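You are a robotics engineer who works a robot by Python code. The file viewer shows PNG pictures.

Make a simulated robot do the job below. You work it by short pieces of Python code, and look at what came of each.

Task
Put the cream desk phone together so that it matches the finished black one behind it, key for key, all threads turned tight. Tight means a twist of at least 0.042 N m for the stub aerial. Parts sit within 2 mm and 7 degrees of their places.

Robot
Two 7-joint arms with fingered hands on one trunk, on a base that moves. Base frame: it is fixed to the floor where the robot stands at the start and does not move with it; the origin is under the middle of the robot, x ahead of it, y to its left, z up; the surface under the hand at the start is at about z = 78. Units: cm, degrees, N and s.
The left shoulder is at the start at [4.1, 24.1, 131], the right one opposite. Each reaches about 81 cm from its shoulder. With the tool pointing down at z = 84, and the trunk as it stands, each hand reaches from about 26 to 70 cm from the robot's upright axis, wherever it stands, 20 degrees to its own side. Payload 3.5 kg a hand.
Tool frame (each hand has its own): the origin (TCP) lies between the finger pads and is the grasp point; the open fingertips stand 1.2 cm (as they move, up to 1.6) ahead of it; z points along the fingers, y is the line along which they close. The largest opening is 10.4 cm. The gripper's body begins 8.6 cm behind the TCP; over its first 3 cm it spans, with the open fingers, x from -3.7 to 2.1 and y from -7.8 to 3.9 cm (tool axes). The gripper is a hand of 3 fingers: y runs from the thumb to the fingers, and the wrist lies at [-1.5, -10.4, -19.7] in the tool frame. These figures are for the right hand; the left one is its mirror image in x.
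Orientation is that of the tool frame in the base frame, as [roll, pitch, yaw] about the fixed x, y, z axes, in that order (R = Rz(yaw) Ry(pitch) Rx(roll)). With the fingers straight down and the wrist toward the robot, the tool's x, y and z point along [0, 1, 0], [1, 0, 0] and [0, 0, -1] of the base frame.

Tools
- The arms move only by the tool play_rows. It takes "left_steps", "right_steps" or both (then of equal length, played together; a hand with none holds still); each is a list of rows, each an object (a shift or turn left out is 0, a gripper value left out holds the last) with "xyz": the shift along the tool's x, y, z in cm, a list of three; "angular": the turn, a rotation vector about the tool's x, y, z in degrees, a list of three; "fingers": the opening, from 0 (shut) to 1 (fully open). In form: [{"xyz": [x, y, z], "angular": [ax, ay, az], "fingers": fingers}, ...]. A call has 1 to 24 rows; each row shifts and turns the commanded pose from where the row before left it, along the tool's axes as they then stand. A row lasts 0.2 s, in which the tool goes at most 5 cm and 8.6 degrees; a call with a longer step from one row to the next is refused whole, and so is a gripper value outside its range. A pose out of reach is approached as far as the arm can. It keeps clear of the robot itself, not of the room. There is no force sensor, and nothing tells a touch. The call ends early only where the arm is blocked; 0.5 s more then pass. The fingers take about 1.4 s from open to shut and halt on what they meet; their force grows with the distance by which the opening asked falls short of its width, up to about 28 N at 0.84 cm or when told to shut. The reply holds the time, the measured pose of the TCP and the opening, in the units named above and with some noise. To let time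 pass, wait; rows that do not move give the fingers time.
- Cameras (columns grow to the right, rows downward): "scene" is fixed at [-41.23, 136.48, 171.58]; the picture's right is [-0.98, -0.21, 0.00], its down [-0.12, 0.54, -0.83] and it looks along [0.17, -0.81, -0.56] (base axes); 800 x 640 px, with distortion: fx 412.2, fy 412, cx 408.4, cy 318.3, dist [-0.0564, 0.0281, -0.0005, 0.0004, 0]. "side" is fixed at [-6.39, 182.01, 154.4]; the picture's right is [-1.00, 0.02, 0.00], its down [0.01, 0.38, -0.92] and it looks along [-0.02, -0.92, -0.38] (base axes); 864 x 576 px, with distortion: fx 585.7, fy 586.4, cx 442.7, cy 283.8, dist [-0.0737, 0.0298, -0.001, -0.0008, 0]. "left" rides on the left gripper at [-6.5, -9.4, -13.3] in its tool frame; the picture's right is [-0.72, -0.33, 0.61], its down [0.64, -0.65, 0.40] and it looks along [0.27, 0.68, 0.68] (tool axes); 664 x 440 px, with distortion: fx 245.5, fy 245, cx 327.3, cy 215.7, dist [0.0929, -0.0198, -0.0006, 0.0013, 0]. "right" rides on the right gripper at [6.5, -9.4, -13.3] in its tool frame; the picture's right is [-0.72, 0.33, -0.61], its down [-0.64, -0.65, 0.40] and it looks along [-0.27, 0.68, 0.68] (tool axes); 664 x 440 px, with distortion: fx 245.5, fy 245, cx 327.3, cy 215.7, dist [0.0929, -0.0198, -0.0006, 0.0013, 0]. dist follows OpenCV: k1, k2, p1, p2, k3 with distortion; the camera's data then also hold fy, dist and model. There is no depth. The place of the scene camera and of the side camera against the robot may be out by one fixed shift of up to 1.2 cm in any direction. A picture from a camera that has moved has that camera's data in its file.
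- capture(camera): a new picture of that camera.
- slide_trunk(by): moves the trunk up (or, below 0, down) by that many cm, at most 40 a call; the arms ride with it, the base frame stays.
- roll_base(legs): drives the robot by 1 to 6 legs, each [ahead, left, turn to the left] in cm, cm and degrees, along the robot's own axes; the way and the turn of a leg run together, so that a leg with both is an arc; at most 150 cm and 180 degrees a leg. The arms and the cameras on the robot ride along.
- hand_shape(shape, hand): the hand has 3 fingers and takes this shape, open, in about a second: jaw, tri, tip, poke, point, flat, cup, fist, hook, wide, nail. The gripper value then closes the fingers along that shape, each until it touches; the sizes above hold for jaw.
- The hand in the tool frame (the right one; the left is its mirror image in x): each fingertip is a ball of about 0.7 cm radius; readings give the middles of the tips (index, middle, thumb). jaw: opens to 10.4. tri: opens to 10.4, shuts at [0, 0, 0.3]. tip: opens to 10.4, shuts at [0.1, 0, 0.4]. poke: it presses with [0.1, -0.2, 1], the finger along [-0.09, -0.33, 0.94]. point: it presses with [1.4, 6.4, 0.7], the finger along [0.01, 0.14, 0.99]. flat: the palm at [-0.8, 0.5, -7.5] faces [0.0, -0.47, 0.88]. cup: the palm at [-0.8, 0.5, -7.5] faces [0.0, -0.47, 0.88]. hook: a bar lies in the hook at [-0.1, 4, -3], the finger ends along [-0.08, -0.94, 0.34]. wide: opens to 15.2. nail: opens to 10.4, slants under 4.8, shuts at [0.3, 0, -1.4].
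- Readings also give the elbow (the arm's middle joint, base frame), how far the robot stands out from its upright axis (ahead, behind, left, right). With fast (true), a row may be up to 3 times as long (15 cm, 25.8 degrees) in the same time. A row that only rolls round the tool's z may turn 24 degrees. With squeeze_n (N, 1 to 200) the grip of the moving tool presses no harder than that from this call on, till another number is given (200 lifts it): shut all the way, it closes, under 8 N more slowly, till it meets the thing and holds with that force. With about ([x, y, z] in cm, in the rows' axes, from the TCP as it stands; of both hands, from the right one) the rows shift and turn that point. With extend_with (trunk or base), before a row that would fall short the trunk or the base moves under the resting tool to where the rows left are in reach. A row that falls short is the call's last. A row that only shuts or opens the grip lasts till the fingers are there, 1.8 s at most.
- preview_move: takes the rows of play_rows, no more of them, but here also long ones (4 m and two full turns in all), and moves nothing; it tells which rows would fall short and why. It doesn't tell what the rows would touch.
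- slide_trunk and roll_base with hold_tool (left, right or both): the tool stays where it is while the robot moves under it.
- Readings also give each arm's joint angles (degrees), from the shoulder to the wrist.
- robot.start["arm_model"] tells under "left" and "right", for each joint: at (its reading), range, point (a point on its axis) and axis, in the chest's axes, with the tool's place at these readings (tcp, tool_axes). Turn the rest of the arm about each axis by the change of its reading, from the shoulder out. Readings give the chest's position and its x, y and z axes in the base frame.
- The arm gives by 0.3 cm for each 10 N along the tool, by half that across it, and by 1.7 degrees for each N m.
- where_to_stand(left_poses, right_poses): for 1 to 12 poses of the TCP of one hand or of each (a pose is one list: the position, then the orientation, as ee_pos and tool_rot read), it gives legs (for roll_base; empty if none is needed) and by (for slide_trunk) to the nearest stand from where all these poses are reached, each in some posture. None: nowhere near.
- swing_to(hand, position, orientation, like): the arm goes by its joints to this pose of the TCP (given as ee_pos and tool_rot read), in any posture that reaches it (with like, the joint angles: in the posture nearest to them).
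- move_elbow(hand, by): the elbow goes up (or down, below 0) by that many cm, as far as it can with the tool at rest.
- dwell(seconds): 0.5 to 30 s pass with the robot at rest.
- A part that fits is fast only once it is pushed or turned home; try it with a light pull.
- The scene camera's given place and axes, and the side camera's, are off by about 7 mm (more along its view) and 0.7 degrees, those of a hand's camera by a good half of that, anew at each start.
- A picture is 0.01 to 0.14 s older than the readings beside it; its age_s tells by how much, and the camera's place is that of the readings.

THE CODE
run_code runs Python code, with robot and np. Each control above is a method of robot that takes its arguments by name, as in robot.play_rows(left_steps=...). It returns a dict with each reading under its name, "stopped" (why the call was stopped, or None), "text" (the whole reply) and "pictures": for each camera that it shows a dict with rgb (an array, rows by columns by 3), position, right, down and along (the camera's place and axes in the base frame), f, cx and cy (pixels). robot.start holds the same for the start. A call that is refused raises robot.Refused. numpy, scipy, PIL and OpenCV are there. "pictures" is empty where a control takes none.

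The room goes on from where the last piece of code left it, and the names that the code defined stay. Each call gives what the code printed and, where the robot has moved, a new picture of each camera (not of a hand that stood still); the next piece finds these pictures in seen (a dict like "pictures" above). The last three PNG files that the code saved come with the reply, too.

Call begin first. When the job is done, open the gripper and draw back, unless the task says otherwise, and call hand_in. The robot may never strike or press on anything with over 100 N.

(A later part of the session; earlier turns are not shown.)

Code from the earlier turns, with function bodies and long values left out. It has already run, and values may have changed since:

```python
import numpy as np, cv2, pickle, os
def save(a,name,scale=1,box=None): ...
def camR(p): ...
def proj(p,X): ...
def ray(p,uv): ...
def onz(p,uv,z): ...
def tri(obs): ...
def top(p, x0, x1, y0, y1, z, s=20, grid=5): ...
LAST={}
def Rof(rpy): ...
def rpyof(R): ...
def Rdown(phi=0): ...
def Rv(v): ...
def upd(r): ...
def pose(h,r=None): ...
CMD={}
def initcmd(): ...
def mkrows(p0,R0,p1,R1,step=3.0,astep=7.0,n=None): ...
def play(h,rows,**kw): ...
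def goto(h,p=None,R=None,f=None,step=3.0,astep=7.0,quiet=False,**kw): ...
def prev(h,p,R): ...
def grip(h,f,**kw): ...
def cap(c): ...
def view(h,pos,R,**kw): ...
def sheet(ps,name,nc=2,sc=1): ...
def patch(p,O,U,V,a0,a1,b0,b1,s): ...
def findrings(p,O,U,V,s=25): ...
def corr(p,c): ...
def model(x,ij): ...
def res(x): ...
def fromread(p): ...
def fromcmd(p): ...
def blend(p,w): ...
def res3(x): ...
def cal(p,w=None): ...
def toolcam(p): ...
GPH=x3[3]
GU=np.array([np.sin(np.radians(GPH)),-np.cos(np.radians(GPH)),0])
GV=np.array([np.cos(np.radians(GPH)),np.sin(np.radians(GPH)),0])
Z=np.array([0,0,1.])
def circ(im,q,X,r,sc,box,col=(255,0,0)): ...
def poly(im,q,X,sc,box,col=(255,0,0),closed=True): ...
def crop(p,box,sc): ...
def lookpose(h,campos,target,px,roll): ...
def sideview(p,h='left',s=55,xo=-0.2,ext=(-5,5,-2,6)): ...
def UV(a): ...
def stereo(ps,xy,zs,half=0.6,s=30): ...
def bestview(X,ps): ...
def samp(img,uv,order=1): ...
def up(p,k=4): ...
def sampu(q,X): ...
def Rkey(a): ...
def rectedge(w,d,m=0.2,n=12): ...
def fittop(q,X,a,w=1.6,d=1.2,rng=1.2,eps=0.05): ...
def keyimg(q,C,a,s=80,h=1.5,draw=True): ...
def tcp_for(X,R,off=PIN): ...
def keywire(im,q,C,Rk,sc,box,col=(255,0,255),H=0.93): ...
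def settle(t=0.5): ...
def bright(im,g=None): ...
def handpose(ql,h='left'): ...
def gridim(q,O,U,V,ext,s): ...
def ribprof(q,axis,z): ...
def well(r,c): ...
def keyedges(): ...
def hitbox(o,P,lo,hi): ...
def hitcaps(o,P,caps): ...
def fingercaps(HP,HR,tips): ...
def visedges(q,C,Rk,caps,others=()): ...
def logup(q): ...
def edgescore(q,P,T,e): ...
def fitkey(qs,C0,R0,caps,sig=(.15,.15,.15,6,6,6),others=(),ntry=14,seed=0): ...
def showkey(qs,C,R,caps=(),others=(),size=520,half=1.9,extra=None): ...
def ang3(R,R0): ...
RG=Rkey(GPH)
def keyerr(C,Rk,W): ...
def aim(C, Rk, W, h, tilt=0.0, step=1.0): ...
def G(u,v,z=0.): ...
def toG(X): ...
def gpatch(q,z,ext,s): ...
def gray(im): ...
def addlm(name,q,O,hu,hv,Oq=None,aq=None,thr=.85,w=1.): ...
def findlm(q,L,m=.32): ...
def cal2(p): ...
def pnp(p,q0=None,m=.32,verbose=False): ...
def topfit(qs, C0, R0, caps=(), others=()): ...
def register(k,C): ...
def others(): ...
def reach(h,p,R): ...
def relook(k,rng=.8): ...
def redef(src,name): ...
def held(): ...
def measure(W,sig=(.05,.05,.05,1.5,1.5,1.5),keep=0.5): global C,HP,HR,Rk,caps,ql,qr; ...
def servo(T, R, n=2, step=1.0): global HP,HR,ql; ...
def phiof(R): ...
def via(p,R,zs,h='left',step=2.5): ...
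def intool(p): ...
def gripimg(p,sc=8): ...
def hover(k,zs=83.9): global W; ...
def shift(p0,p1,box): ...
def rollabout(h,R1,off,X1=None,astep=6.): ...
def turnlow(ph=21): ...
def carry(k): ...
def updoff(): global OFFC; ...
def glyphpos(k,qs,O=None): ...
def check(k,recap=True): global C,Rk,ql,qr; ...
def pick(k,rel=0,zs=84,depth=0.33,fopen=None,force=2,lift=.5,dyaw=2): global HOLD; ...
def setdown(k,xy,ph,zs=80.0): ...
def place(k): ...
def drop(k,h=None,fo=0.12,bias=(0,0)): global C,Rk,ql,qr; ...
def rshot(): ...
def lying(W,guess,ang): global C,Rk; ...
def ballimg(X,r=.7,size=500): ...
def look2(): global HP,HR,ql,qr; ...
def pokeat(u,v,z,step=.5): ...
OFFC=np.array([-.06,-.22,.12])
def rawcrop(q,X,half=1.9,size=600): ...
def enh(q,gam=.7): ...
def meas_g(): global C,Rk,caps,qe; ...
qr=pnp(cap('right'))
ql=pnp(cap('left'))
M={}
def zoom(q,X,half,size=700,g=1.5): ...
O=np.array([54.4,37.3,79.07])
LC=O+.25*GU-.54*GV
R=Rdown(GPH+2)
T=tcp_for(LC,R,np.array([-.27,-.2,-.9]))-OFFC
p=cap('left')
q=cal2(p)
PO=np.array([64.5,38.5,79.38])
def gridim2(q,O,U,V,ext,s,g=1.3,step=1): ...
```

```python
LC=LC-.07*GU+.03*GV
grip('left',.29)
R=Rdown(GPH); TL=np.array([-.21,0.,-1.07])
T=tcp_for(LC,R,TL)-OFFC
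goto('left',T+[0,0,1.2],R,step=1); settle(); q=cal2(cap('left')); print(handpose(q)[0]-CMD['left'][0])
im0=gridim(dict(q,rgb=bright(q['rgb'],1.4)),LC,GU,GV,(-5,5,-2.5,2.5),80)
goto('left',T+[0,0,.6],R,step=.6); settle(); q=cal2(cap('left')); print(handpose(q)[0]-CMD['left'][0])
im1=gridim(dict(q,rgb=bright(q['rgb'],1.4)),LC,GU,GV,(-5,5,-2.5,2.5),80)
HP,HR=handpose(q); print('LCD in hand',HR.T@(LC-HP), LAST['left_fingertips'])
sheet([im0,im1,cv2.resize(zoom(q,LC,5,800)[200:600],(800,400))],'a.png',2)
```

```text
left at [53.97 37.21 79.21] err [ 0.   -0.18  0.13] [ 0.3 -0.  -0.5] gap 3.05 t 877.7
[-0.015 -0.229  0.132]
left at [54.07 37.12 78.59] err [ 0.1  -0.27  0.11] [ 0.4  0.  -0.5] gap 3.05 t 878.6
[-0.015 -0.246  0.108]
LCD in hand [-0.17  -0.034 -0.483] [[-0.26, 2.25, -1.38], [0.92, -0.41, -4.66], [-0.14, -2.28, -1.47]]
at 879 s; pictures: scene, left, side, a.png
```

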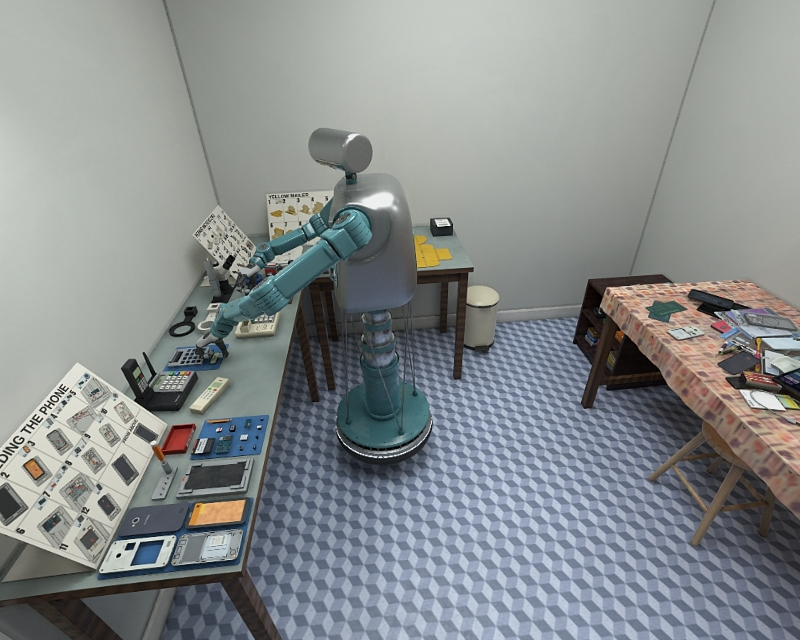

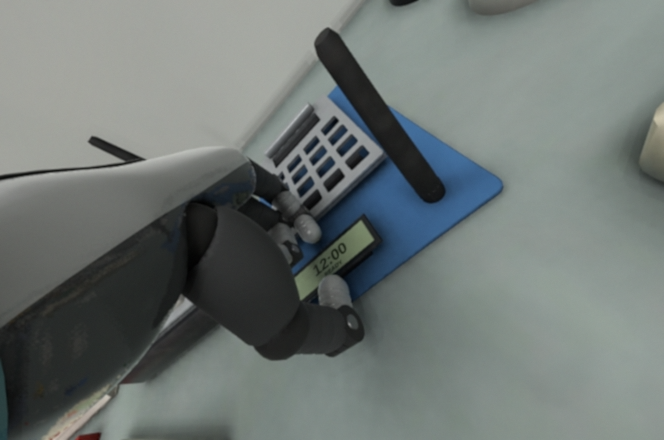

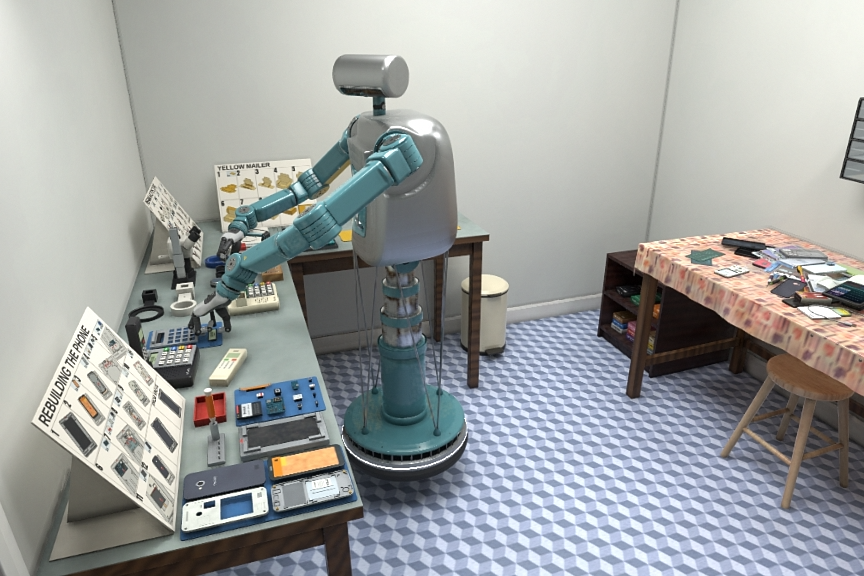

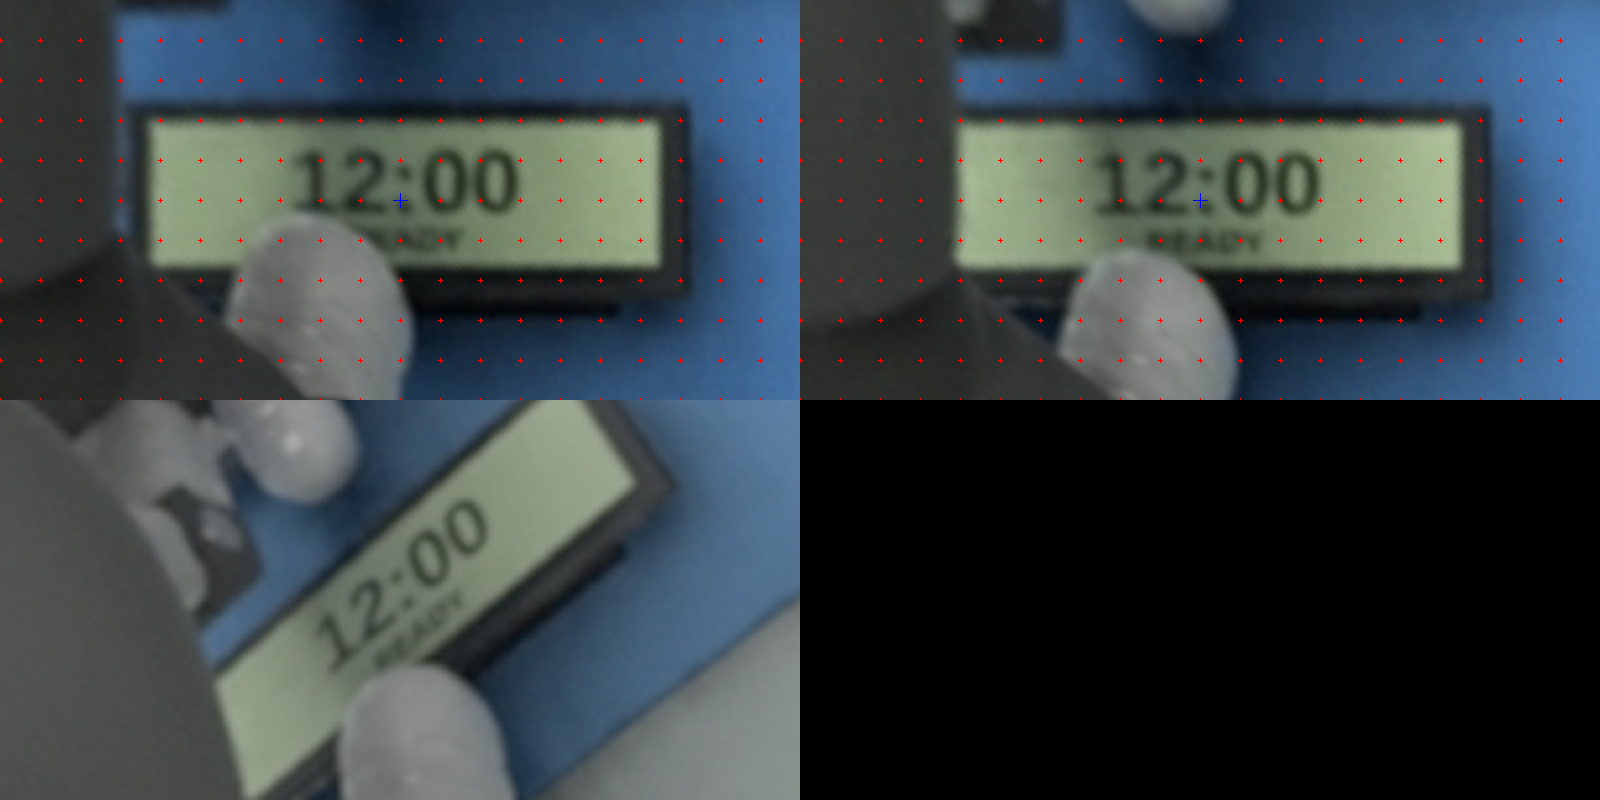

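```python
LC=LC+.06*GU+.06*GV
def lcdin(q):
    HP,HR=handpose(q); return HR.T@(LC-HP)
goto('left',T,R,step=.6); settle(); qa=cal2(cap('left')); print(lcdin(qa))
r=grip('left',0.,squeeze_n=3); r=settle(); print(r['left_finger_gap'],r['left_fingertips']); qb=cal2(cap('left'))
goto('left',T+[0,0,.35],R,step=.4); r=settle(); print(r['left_finger_gap'],r['left_fingertips']); qc=cal2(cap('left'))
def raw(q,box=(270,190,410,330),sc=5): 
    return cv2.resize(bright(q['rgb'],1.4)[box[1]:box[3],box[0]:box[2]],None,fx=sc,fy=sc,interpolation=cv2.INTER_CUBIC)
sheet([raw(qa),raw(qb),raw(qc)],'a.png',3)
```

```text
left at [54.04 37.15 78.11] err [ 0.07 -0.24  0.23] [ 0.3 -0.1 -0.5] gap 3.05 t 879.7
[-0.259 -0.001 -1.072]
1.96 [[-0.35, 1.59, -1.39], [0.88, -0.42, -5.37], [-0.18, -1.91, -1.5]]
left at [54.   37.26 78.4 ] err [ 0.03 -0.13  0.17] [ 0.1  0.  -0.6] gap 1.94 t 882.7
1.94 [[-0.35, 1.59, -1.39], [0.88, -0.42, -5.37], [-0.21, -1.79, -1.53]]
at 883 s; pictures: scene, left, side
```

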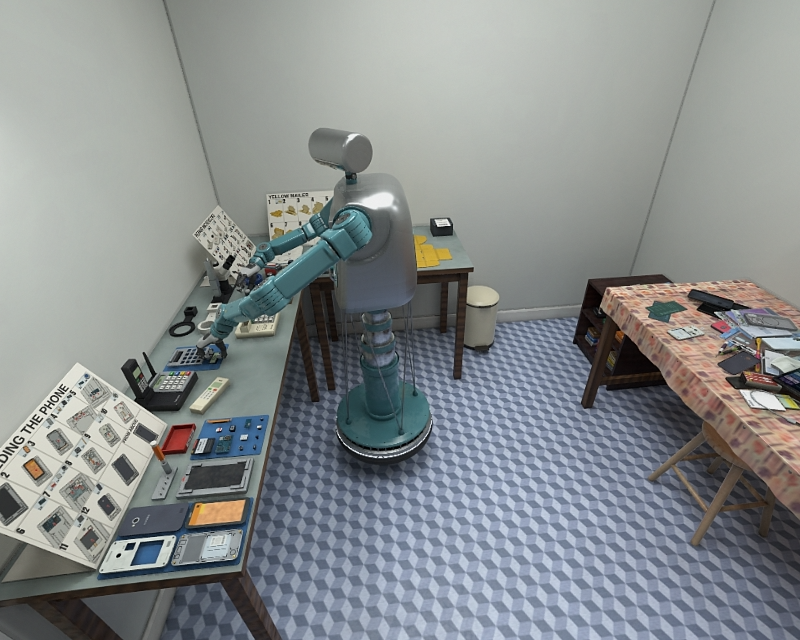

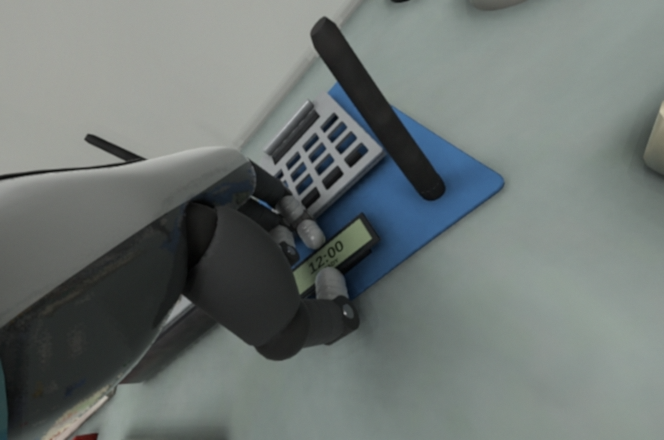

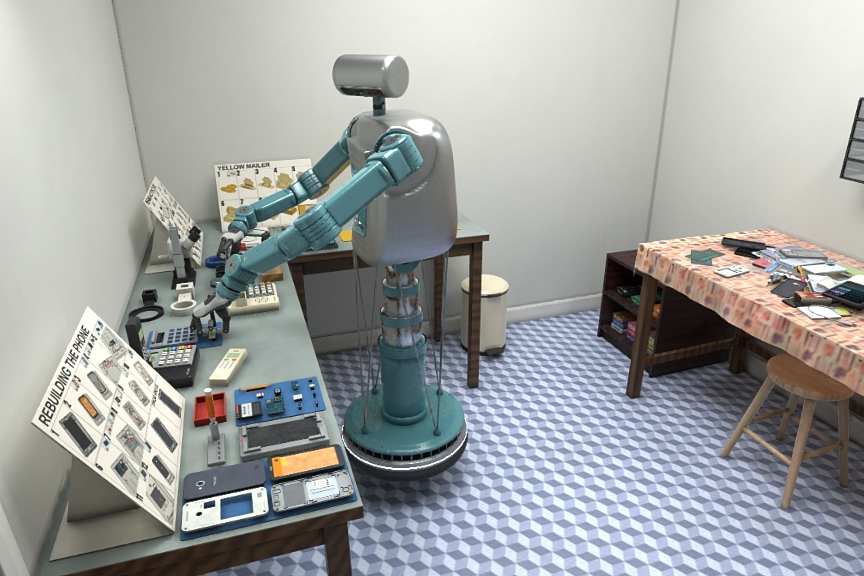

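```python
sheet([raw(qa),raw(qb),raw(qc)],'b.png',3,0.75)
import os; print(os.getcwd(), [(f,os.path.getsize(f)) for f in os.listdir('.') if f.endswith('.png')][:10])
```

```text
/workdir/runs/start0 [('a.png', 968318), ('c.png', 573140), ('b.png', 704154)]
at 883 s; pictures: b.png
```

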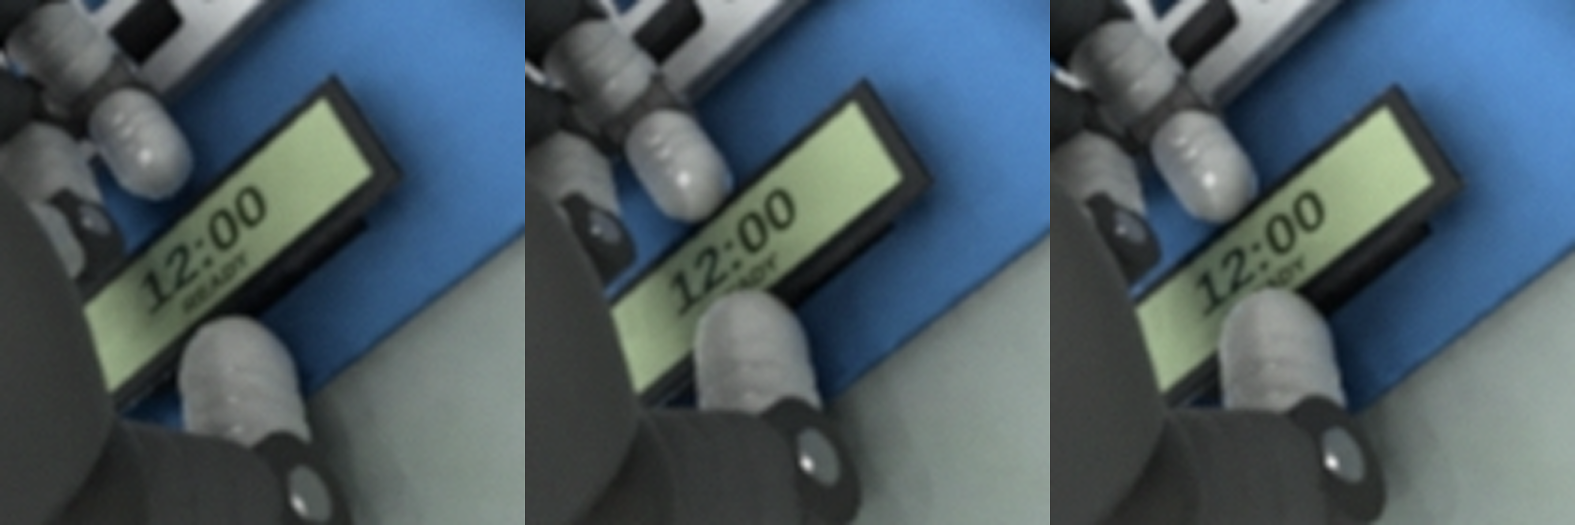

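```python
from scipy.optimize import least_squares
from scipy import ndimage as ndi
class Plane:
    # planar template: rectified picture of a flat face, fitted by its high-passed look in one or more views
    def __init__(s,tmpl,ext,sc,mask=None,hp=.25):
        s.ext=ext; s.sc=sc; s.hp=hp*sc; s.t=tmpl.astype(np.float32); s.mask=np.ones(tmpl.shape,bool) if mask is None else mask
        a=ext[0]+(np.arange(tmpl.shape[1])+.5)/sc; b=ext[3]-(np.arange(tmpl.shape[0])+.5)/sc
        s.A,s.B=np.meshgrid(a,b)
    def pts(s,C,R): return C+s.A[...,None]*R[:,0]+s.B[...,None]*R[:,1]
    def norm(s,im,m,bl):
        w=m.astype(np.float32); g=lambda x,k: cv2.GaussianBlur(x,(0,0),k)
        im=g(im*w,bl)/(g(w,bl)+1e-4)
        mu=g(im*w,s.hp)/(g(w,s.hp)+1e-4); d=(im-mu)*w
        sd=np.sqrt(g(d*d,2.5*s.hp)/(g(w,2.5*s.hp)+1e-4)+.03**2); return d/sd
    def view(s,q,C,R):
        uv=proj(q,s.pts(C,R)).astype(np.float32)
        if '_lg' not in q or q['_lg'][0] is not q['rgb']: q['_lg']=(q['rgb'],np.log(q['rgb'].astype(np.float32).mean(2)+12))
        return cv2.remap(q['_lg'][1],uv[...,0],uv[...,1],cv2.INTER_CUBIC),uv
    def fit(s,qs,C0,R0,vis,sig=(.3,.3,.3,6,6,6),bls=(.14,.08,.05)):
        sig=np.array(sig,float); x=np.zeros(6)
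        def P(x): return C0+R0@(x[:3]),R0@Rv(x[3:])
        for bl in bls:
            ms=[s.mask&v(q,s.pts(*P(x))) for q,v in zip(qs,vis)]; tn=[s.norm(s.t,m,np.hypot(bl,.03)*s.sc) for m in ms]
            def f(y):
                x=y*sig; C,R=P(x)
                return np.concatenate([((s.norm(s.view(q,C,R)[0],m,bl*s.sc)-t)[m][::2]) for q,m,t in zip(qs,ms,tn)]+[y*1.5])
            def jac(y): return np.stack([(f(y+d)-f(y-d))/(2*np.abs(d).max()) for d in np.diag([.02,.02,.02,.3,.3,.3]/sig)],1)
            r=least_squares(f,x/sig,jac,loss='soft_l1',f_scale=.6,max_nfev=25); x=r.x*sig
        C,R=P(x); ncc=[float(np.corrcoef(s.norm(s.view(q,C,R)[0],m,bl*s.sc)[m],t[m])[0,1]) for q,m,t in zip(qs,ms,tn)]
        s.ms=ms; return C,R,np.round(ncc,2)
    def show(s,qs,C,R,sc=80):
        out=[]
        for q,m in zip(qs,s.ms):
            im=patch(dict(q,rgb=bright(q['rgb'],1.3)),C,R[:,0],R[:,1],*s.ext,sc)[0]
            e=cv2.Canny(cv2.resize(cv2.normalize(s.t,None,0,255,cv2.NORM_MINMAX).astype(np.uint8),im.shape[1::-1],interpolation=cv2.INTER_CUBIC),20,40)>0
            mm=cv2.resize(m.astype(np.uint8),im.shape[1::-1],interpolation=cv2.INTER_NEAREST)>0
            im[e&mm]=(255,0,255); out.append(im)
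        return out
# template centred on the green area
ext=(-3.42,3.42,-1.12,1.12); SC=25
def greenc(q,O):
    im=patch(q,O,GU,GV,-4.5,4.5,-2,2,100)[0].astype(np.float32)[...,1]
    pu=np.gradient(np.log(im[140:170].mean(0)+10)); pv=np.gradient(np.log(im[:,620:690].mean(1)+10))
    def pk(p,c,sg): w=np.clip(sg*p[c-20:c+21],0,None)**2; return (w*np.arange(c-20,c+21)).sum()/w.sum()+.5
    u0,u1=pk(pu,130,1)/100-4.5,pk(pu,770,-1)/100-4.5; v1,v0=2-pk(pv,110,1)/100,2-pk(pv,290,-1)/100
    print(u1-u0,v1-v0,(u0+u1)/2,(v0+v1)/2); return O+(u0+u1)/2*GU+(v0+v1)/2*GV
O3=greenc(M[3],LC-.05*GU)
t=np.log(patch(M[3],O3,GU,GV,*ext,SC)[0].astype(np.float32).mean(2)+12)
LCD=Plane(t,ext,SC)
def vis_of(HP,HR,tips,grow=.15):
    caps=fingercaps(HP,HR,tips)
    def v(q,X):
        uv=proj(q,X); h,w=q['rgb'].shape[:2]
        ok=(uv[...,0]>2)&(uv[...,0]<w-3)&(uv[...,1]>2)&(uv[...,1]<h-3)
        ok&=~hitcaps(q['position'],X.reshape(-1,3),caps).reshape(X.shape[:2])
        if q['cam']=='left': ok&=uv[...,0]>303
        return ndi.binary_erosion(ok,iterations=2,border_value=1)
    return v
for q in (qa,qb,qc):
    HP,HR=handpose(q); v=vis_of(HP,HR,LAST['left_fingertips'])
    C,Rk,n=LCD.fit([q],LC,RG,[v]); print(HR.T@(C-HP),(C-LC)@RG,ang3(Rk,RG),n)
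sheet(LCD.show([qc],C,Rk),'a.png',1)
```

```text
6.364472199648084 1.8137509615176366 -0.0015527422740868602 -0.07882966333683605
[-0.312 -0.057 -1.171] [ 0.053 -0.057  0.098] [ 0.372 -0.723 -0.553] [0.98]
[-0.331 -0.101 -1.11 ] [ 0.09  -0.131  0.074] [ 0.129 -0.612 -1.21 ] [0.98]
[-0.333 -0.102 -1.048] [ 0.073 -0.113  0.319] [-0.809  1.714 -1.065] [0.99]
at 883 s; pictures: a.png
```

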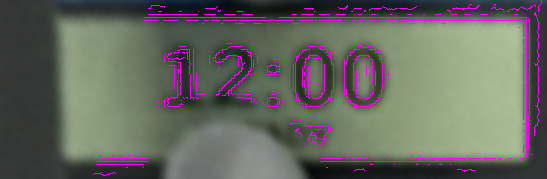

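```python
HOLD={'t':HR.T@(C-HP),'R':HR.T@Rk,'k':'LCD'}
def lcdhand():
    global HP,HR,C,Rk,ql
    ql=cal2(cap('left')); HP,HR=handpose(ql); v=vis_of(HP,HR,LAST['left_fingertips'])
    C,Rk,n=LCD.fit([ql],HP+HR@HOLD['t'],HR@HOLD['R'],[v]); print('in hand',HR.T@(C-HP),ang3(Rk,RG),n,'gap',LAST['left_finger_gap'])
    return n[0]
goto('left',T+[0,0,1.0],R,step=.5,quiet=True); settle(); lcdhand()
goto('left',CMD['left'][0]-6*GV,R,step=1.2,quiet=True); settle(); lcdhand()
print(toG(CMD['left'][0]))
```

```text
in hand [-0.339 -0.112 -1.058] [-0.929  1.687 -0.998] [0.98] gap 1.94
in hand [-0.336 -0.111 -1.049] [-1.313  2.132 -0.904] [0.98] gap 1.94
[-23.33    8.733  -2.171]
at 886 s; pictures: scene, left, side
```

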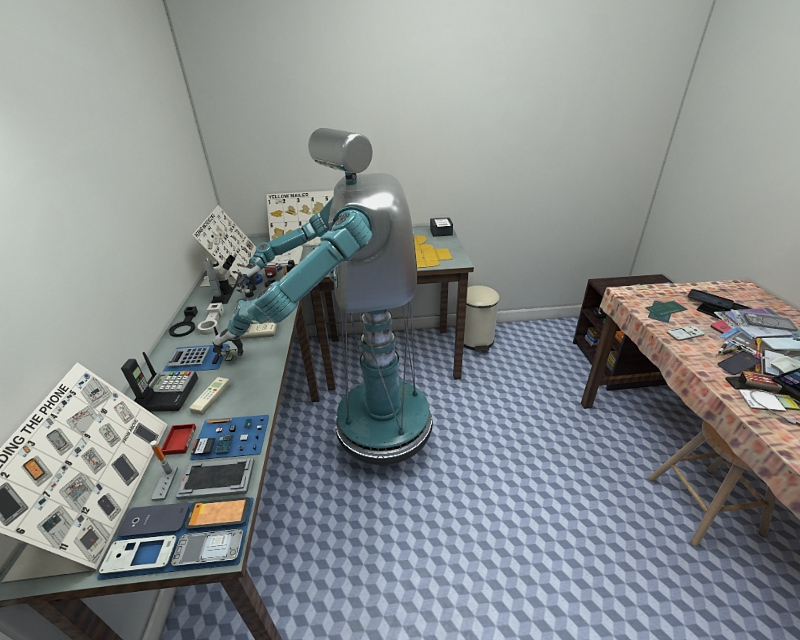

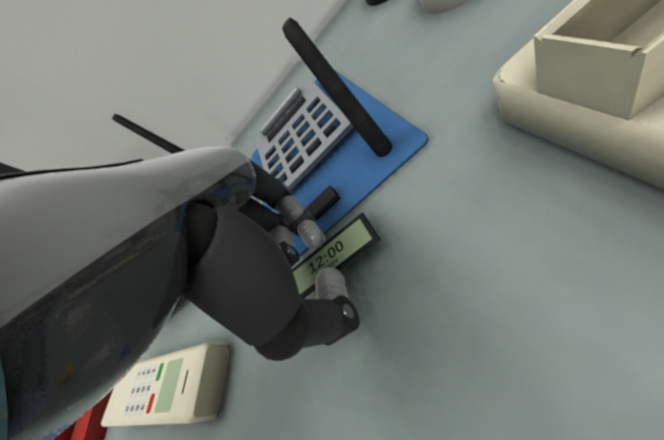

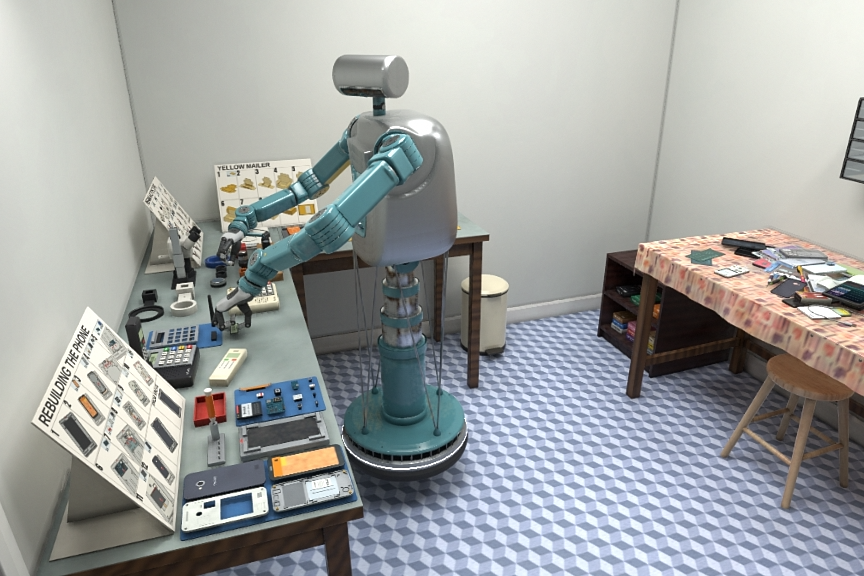

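```python
goto('left',G(-19,-1.5,-2),R,step=1.8,quiet=True)
goto('left',G(-16,-2,1.5),R,step=1.2,quiet=True); settle(); n=lcdhand(); assert n>.8
goto('left',G(-1,-1.5,1.7),R,step=1.8,quiet=True)
LB=G(.06,5.58,.2)
T=tcp_for(LB+[0,0,2.3],R,HOLD['t'])-OFFC
goto('left',T,R,step=1.5,quiet=True)
def lcdmeas(show=True):
    global C,Rk
    look2(); v=vis_of(HP,HR,LAST['left_fingertips'])
    C,Rk,n=LCD.fit([qr,ql],HP+HR@HOLD['t'],HR@HOLD['R'],[v,v])
    print('in hand',HR.T@(C-HP),ang3(HR.T@Rk,HOLD['R']),'err',(C-LB)@RG,ang3(Rk,RG),n,'hand-cmd',HP-CMD['left'][0])
    return LCD.show([qr,ql],C,Rk)
ims=lcdmeas(); sheet(ims,'a.png',1)
save(zoom(qr,C,5.5,900,1.3),'b.png')
```

```text
in hand [-0.368 -0.203 -0.977] [ 2.399  6.581 -1.215] [0.97] gap 1.77
in hand [-0.339 -0.026 -0.915] [-3.162 11.602  1.669] err [-0.003  0.126  2.05 ] [-3.727 13.365  0.545] [0.97 0.97] hand-cmd [-0.012 -0.193  0.003]
at 894 s; pictures: scene, left, side, a.png, b.png
```

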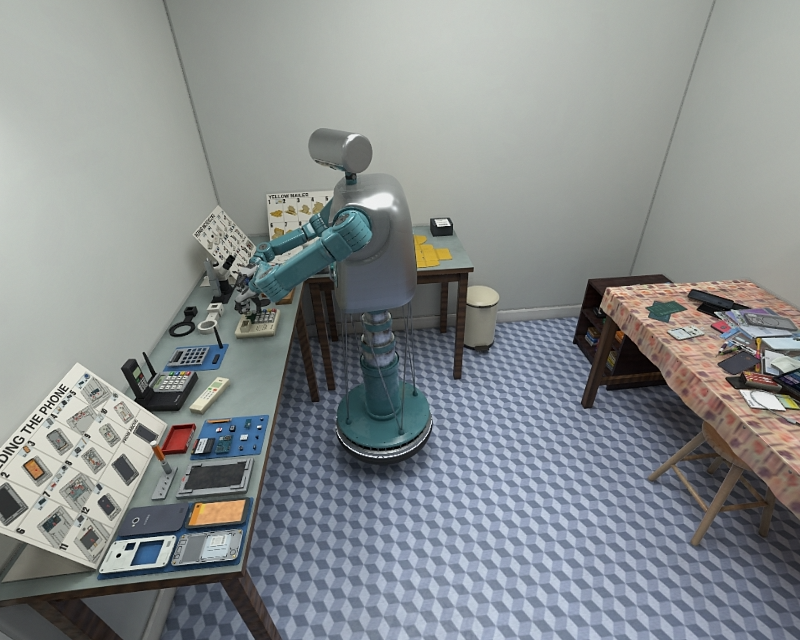

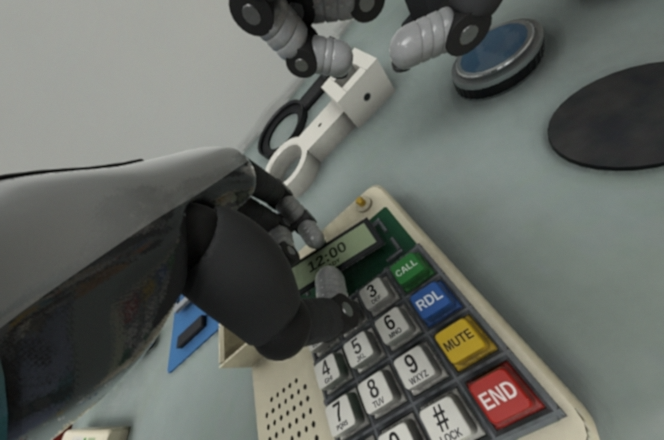

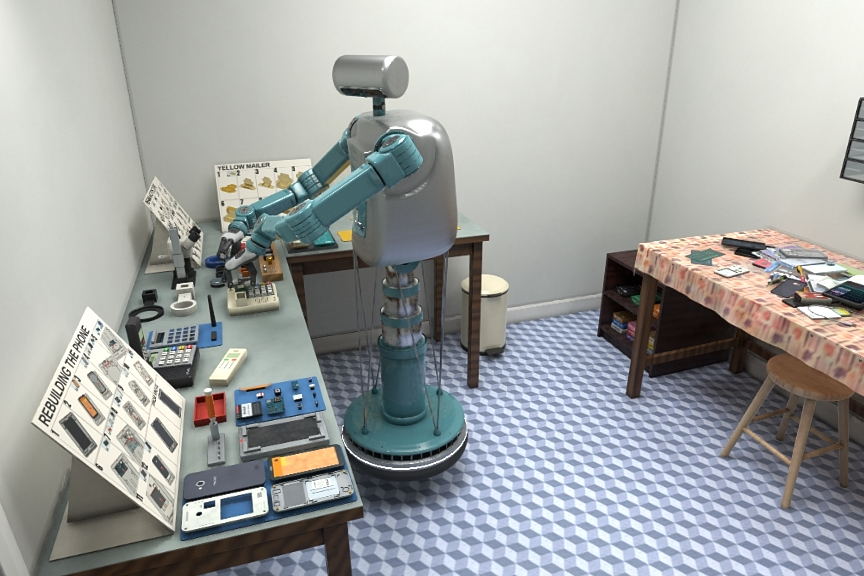

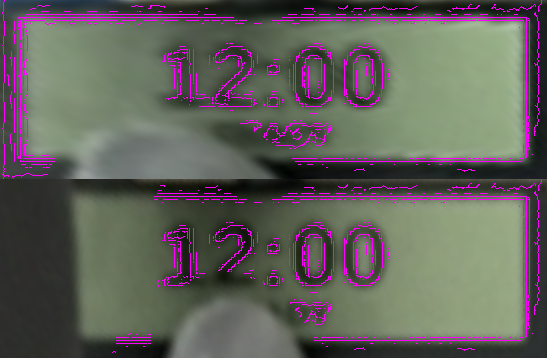

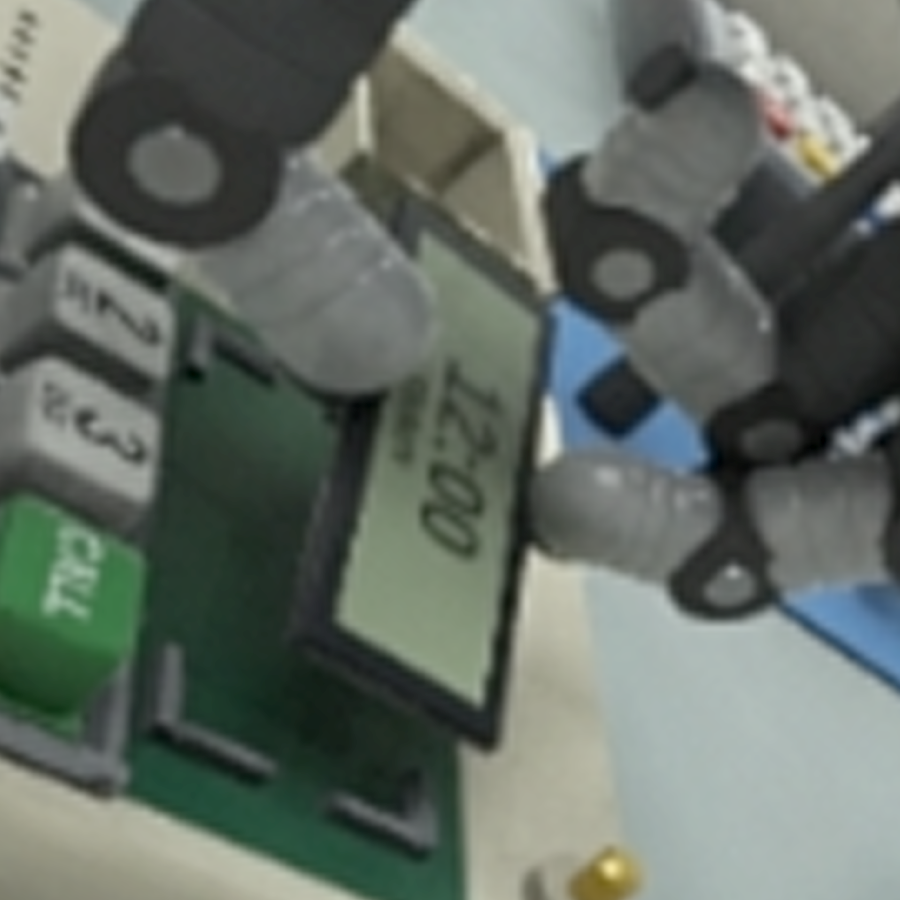

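```python
HOLD['t']=HR.T@(C-HP); HOLD['R']=HR.T@Rk
def mv(dR,Cnew,step=.6):
    P0,R0=CMD['left']; goto('left',np.array(Cnew)+dR@(P0-C),dR@R0,step=step,astep=3,quiet=True)
def corners(C,Rk,w=3.5,d=1.2,t=.2): return np.array([toG(C+Rk@[a*w,b*d,-t]) for a,b in [(-1,-1),(1,-1),(1,1),(-1,1)]]).round(2)
mv(Rv(-5*GU),LB+.08*GU+[0,0,1.45])
ims=lcdmeas(); print(corners(C,Rk)); sheet(ims,'a.png',1)
save(zoom(qr,C,5.5,900,1.3),'b.png')
```

```text
in hand [-0.374 -0.1   -0.979] [ 1.973 -0.114 -0.631] err [ 0.101 -0.079  1.491] [-6.783 13.239 -0.887] [0.97 0.97] hand-cmd [-0.026 -0.183 -0.019]
[[-3.29  4.39  2.44]
 [ 3.52  4.19  0.84]
 [ 3.52  6.57  0.56]
 [-3.29  6.77  2.15]]
at 895 s; pictures: scene, left, side, a.png, b.png
```

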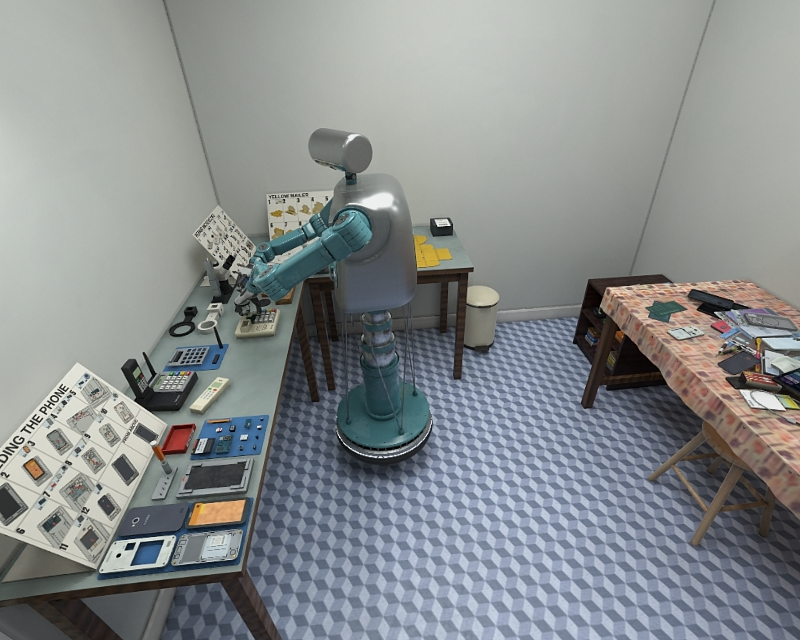

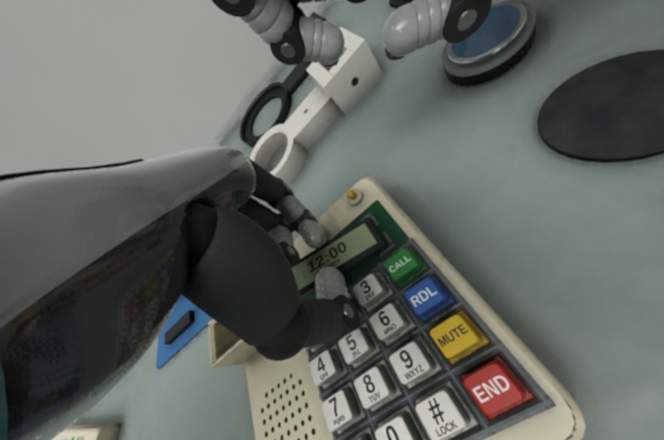

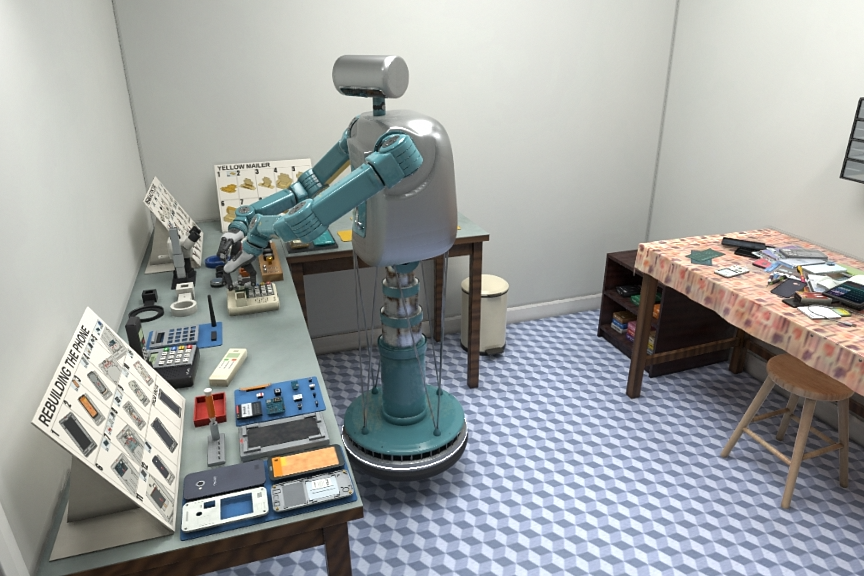

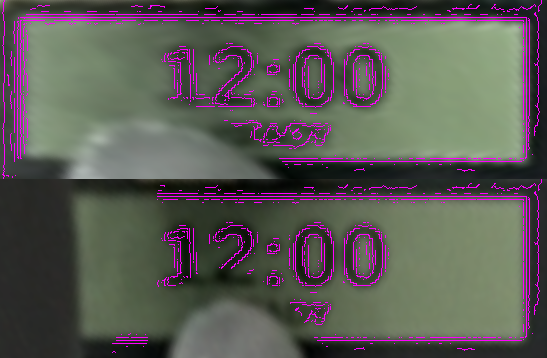

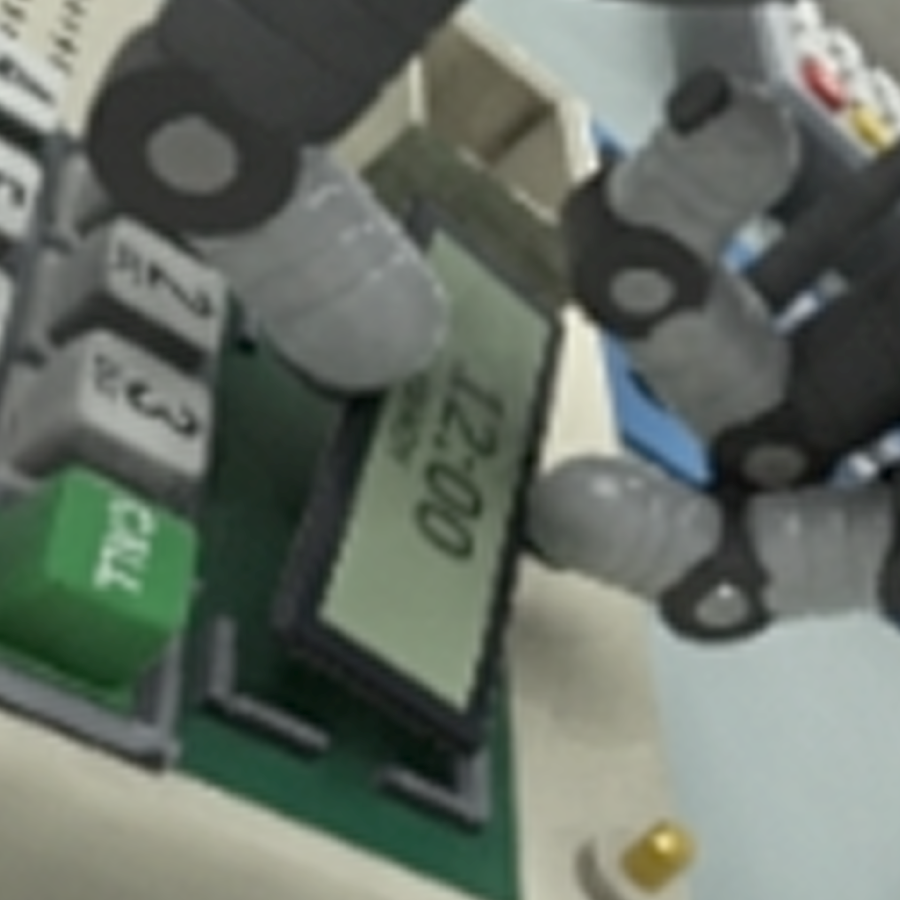

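```python
def wire(q,X,half,segs,size=900,g=1.4):
    im=zoom(q,X,half,size,g).copy(); u=proj(q,np.array(X,float)); r=q['f']*half/np.linalg.norm(X-q['position']); k=size/(2*r)
    for P,col,closed in segs:
        P=np.array(P,float); P=np.vstack([P,P[:1]]) if closed else P
        D=np.concatenate([np.linspace(a,b,max(2,int(np.linalg.norm(b-a)/.08))) for a,b in zip(P[:-1],P[1:])])
        for w in (proj(q,D)-u)*k+size/2: cv2.circle(im,(int(round(w[0])),int(round(w[1]))),1,col,-1)
    return im
def rect(C,Rk,w,d,z=0): return [C+Rk@[a*w,b*d,z] for a,b in [(-1,-1),(1,-1),(1,1),(-1,1)]]
segs=[(rect(C,Rk,3.5,1.2),(255,0,255),1),(rect(C,Rk,3.5,1.2,-.4),(0,255,255),1),(rect(G(.06,5.565,.3),RG,3.785,1.485),(255,255,0),1)]
sheet([wire(qr,G(3,5.6,.6),2.6,segs,800),wire(ql,G(3,5.6,.6),2.6,segs,800)],'a.png',2)
```

```text
at 895 s; pictures: a.png
```

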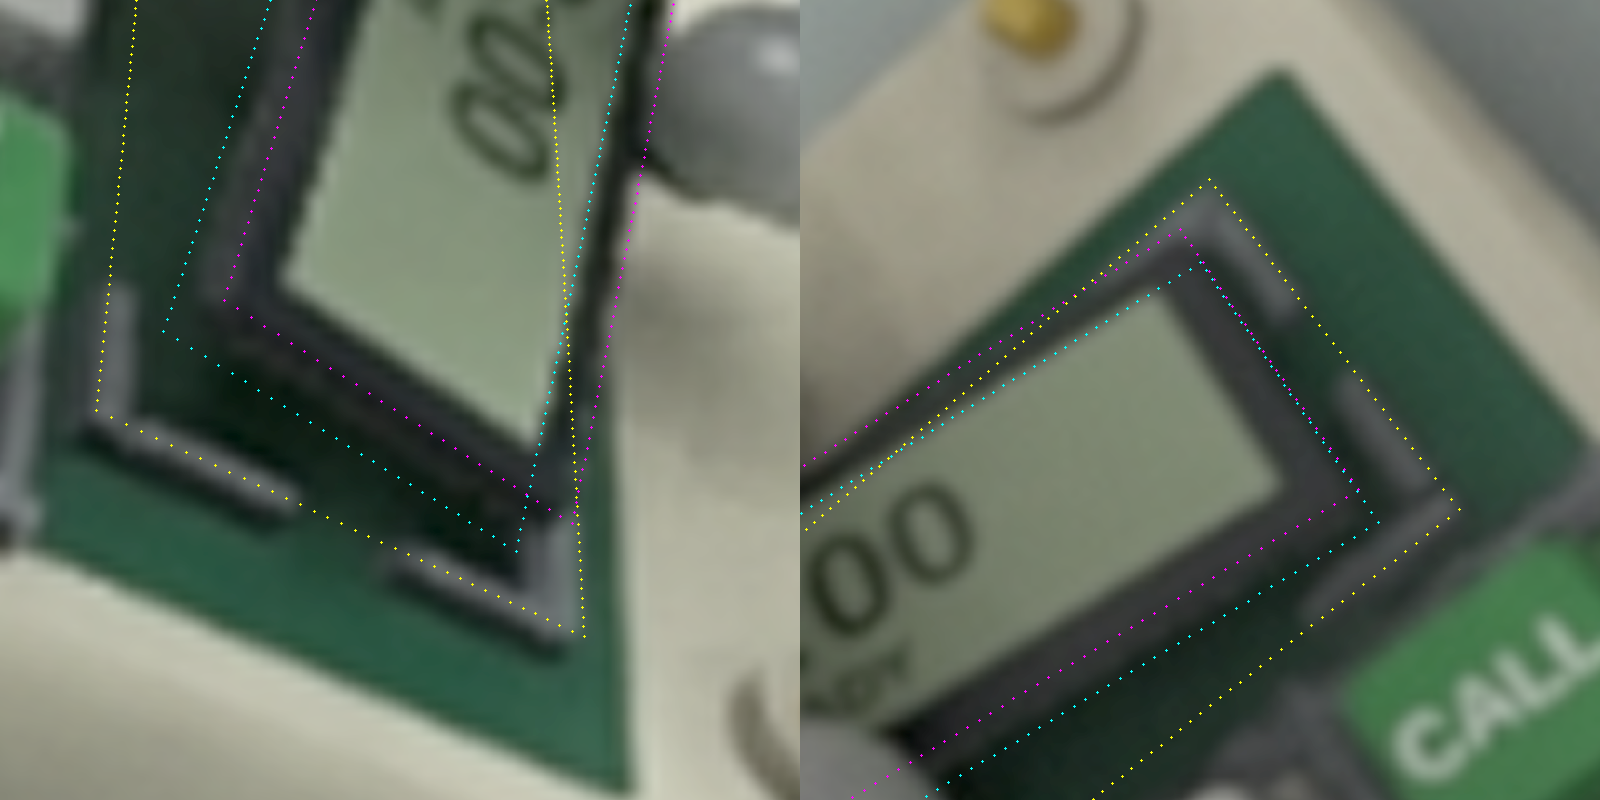

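```python
HOLD['t']=HR.T@(C-HP); HOLD['R']=HR.T@Rk
mv(Rv(1.7*Z),C+.09*GV+[0,0,-.15]); ims=lcdmeas(); print(corners(C,Rk,t=.25))
```

```text
in hand [-0.371 -0.097 -0.973] [-0.027 -0.052  0.013] err [0.124 0.025 1.386] [-6.988 13.089  0.619] [0.97 0.97] hand-cmd [-0.    -0.204  0.032]
[[-3.25  4.39  2.28]
 [ 3.57  4.37  0.69]
 [ 3.51  6.75  0.41]
 [-3.31  6.78  1.99]]
at 896 s; pictures: scene, side
```

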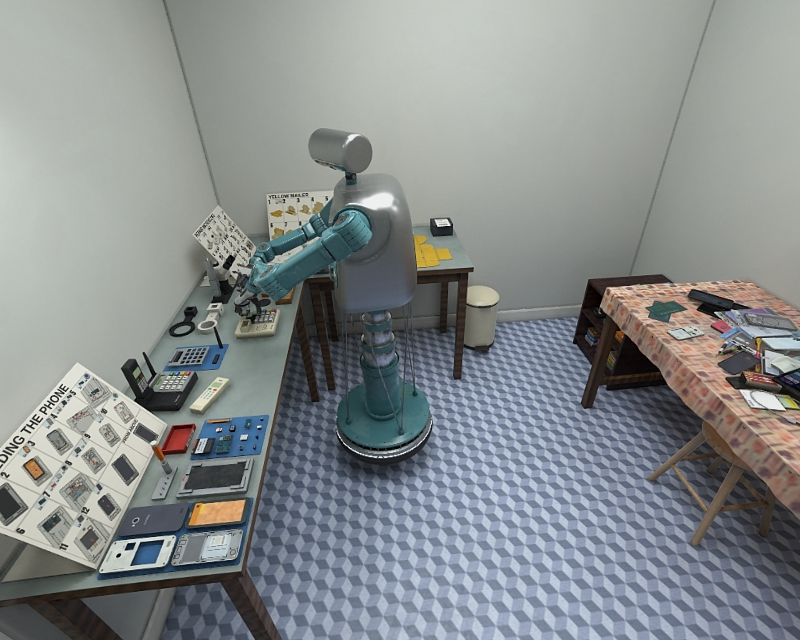

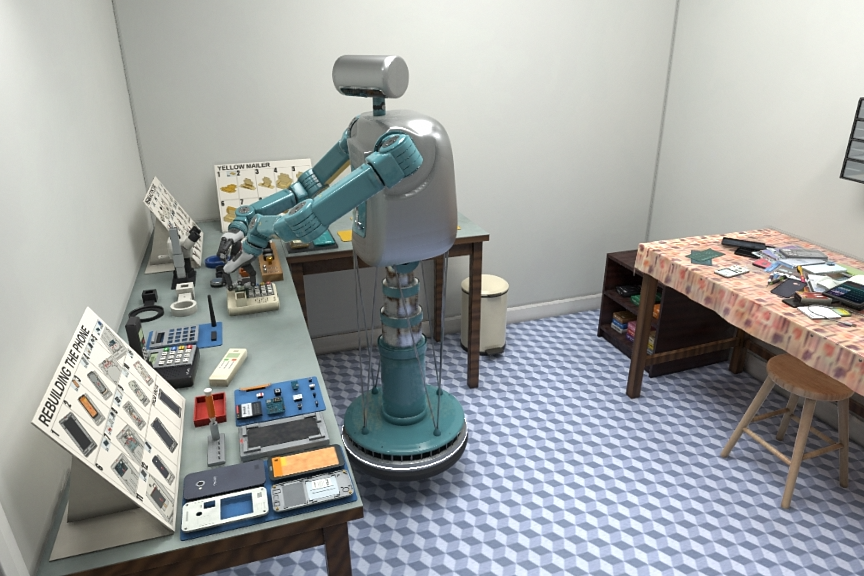

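```python
HOLD['t']=HR.T@(C-HP); HOLD['R']=HR.T@Rk
mv(np.eye(3),C-.02*GU+[0,0,-.45],step=.25); ims=lcdmeas(); print(corners(C,Rk,t=.25))
print([toG(HP+HR@t).round(2) for t in np.array(LAST['left_fingertips'])])
segs=[(rect(C,Rk,3.5,1.2),(255,0,255),1)]
sheet([wire(qr,G(1.5,5.4,.6),4,segs,800),wire(ql,G(1.5,5.4,.6),4,segs,800)],'a.png',2)
```

```text
in hand [-0.37  -0.094 -0.972] [ 0.214 -0.392 -0.002] err [0.107 0.041 0.926] [-6.742 12.701  0.617] [0.97 0.98] hand-cmd [ 0.014 -0.204  0.023]
[[-3.27  4.41  1.79]
 [ 3.55  4.39  0.25]
 [ 3.5   6.78 -0.02]
 [-3.33  6.79  1.51]]
[array([0.09, 7.36, 1.38]), array([-1.07,  5.65,  5.54]), array([0.07, 3.99, 1.97])]
at 898 s; pictures: scene, left, side, a.png
```

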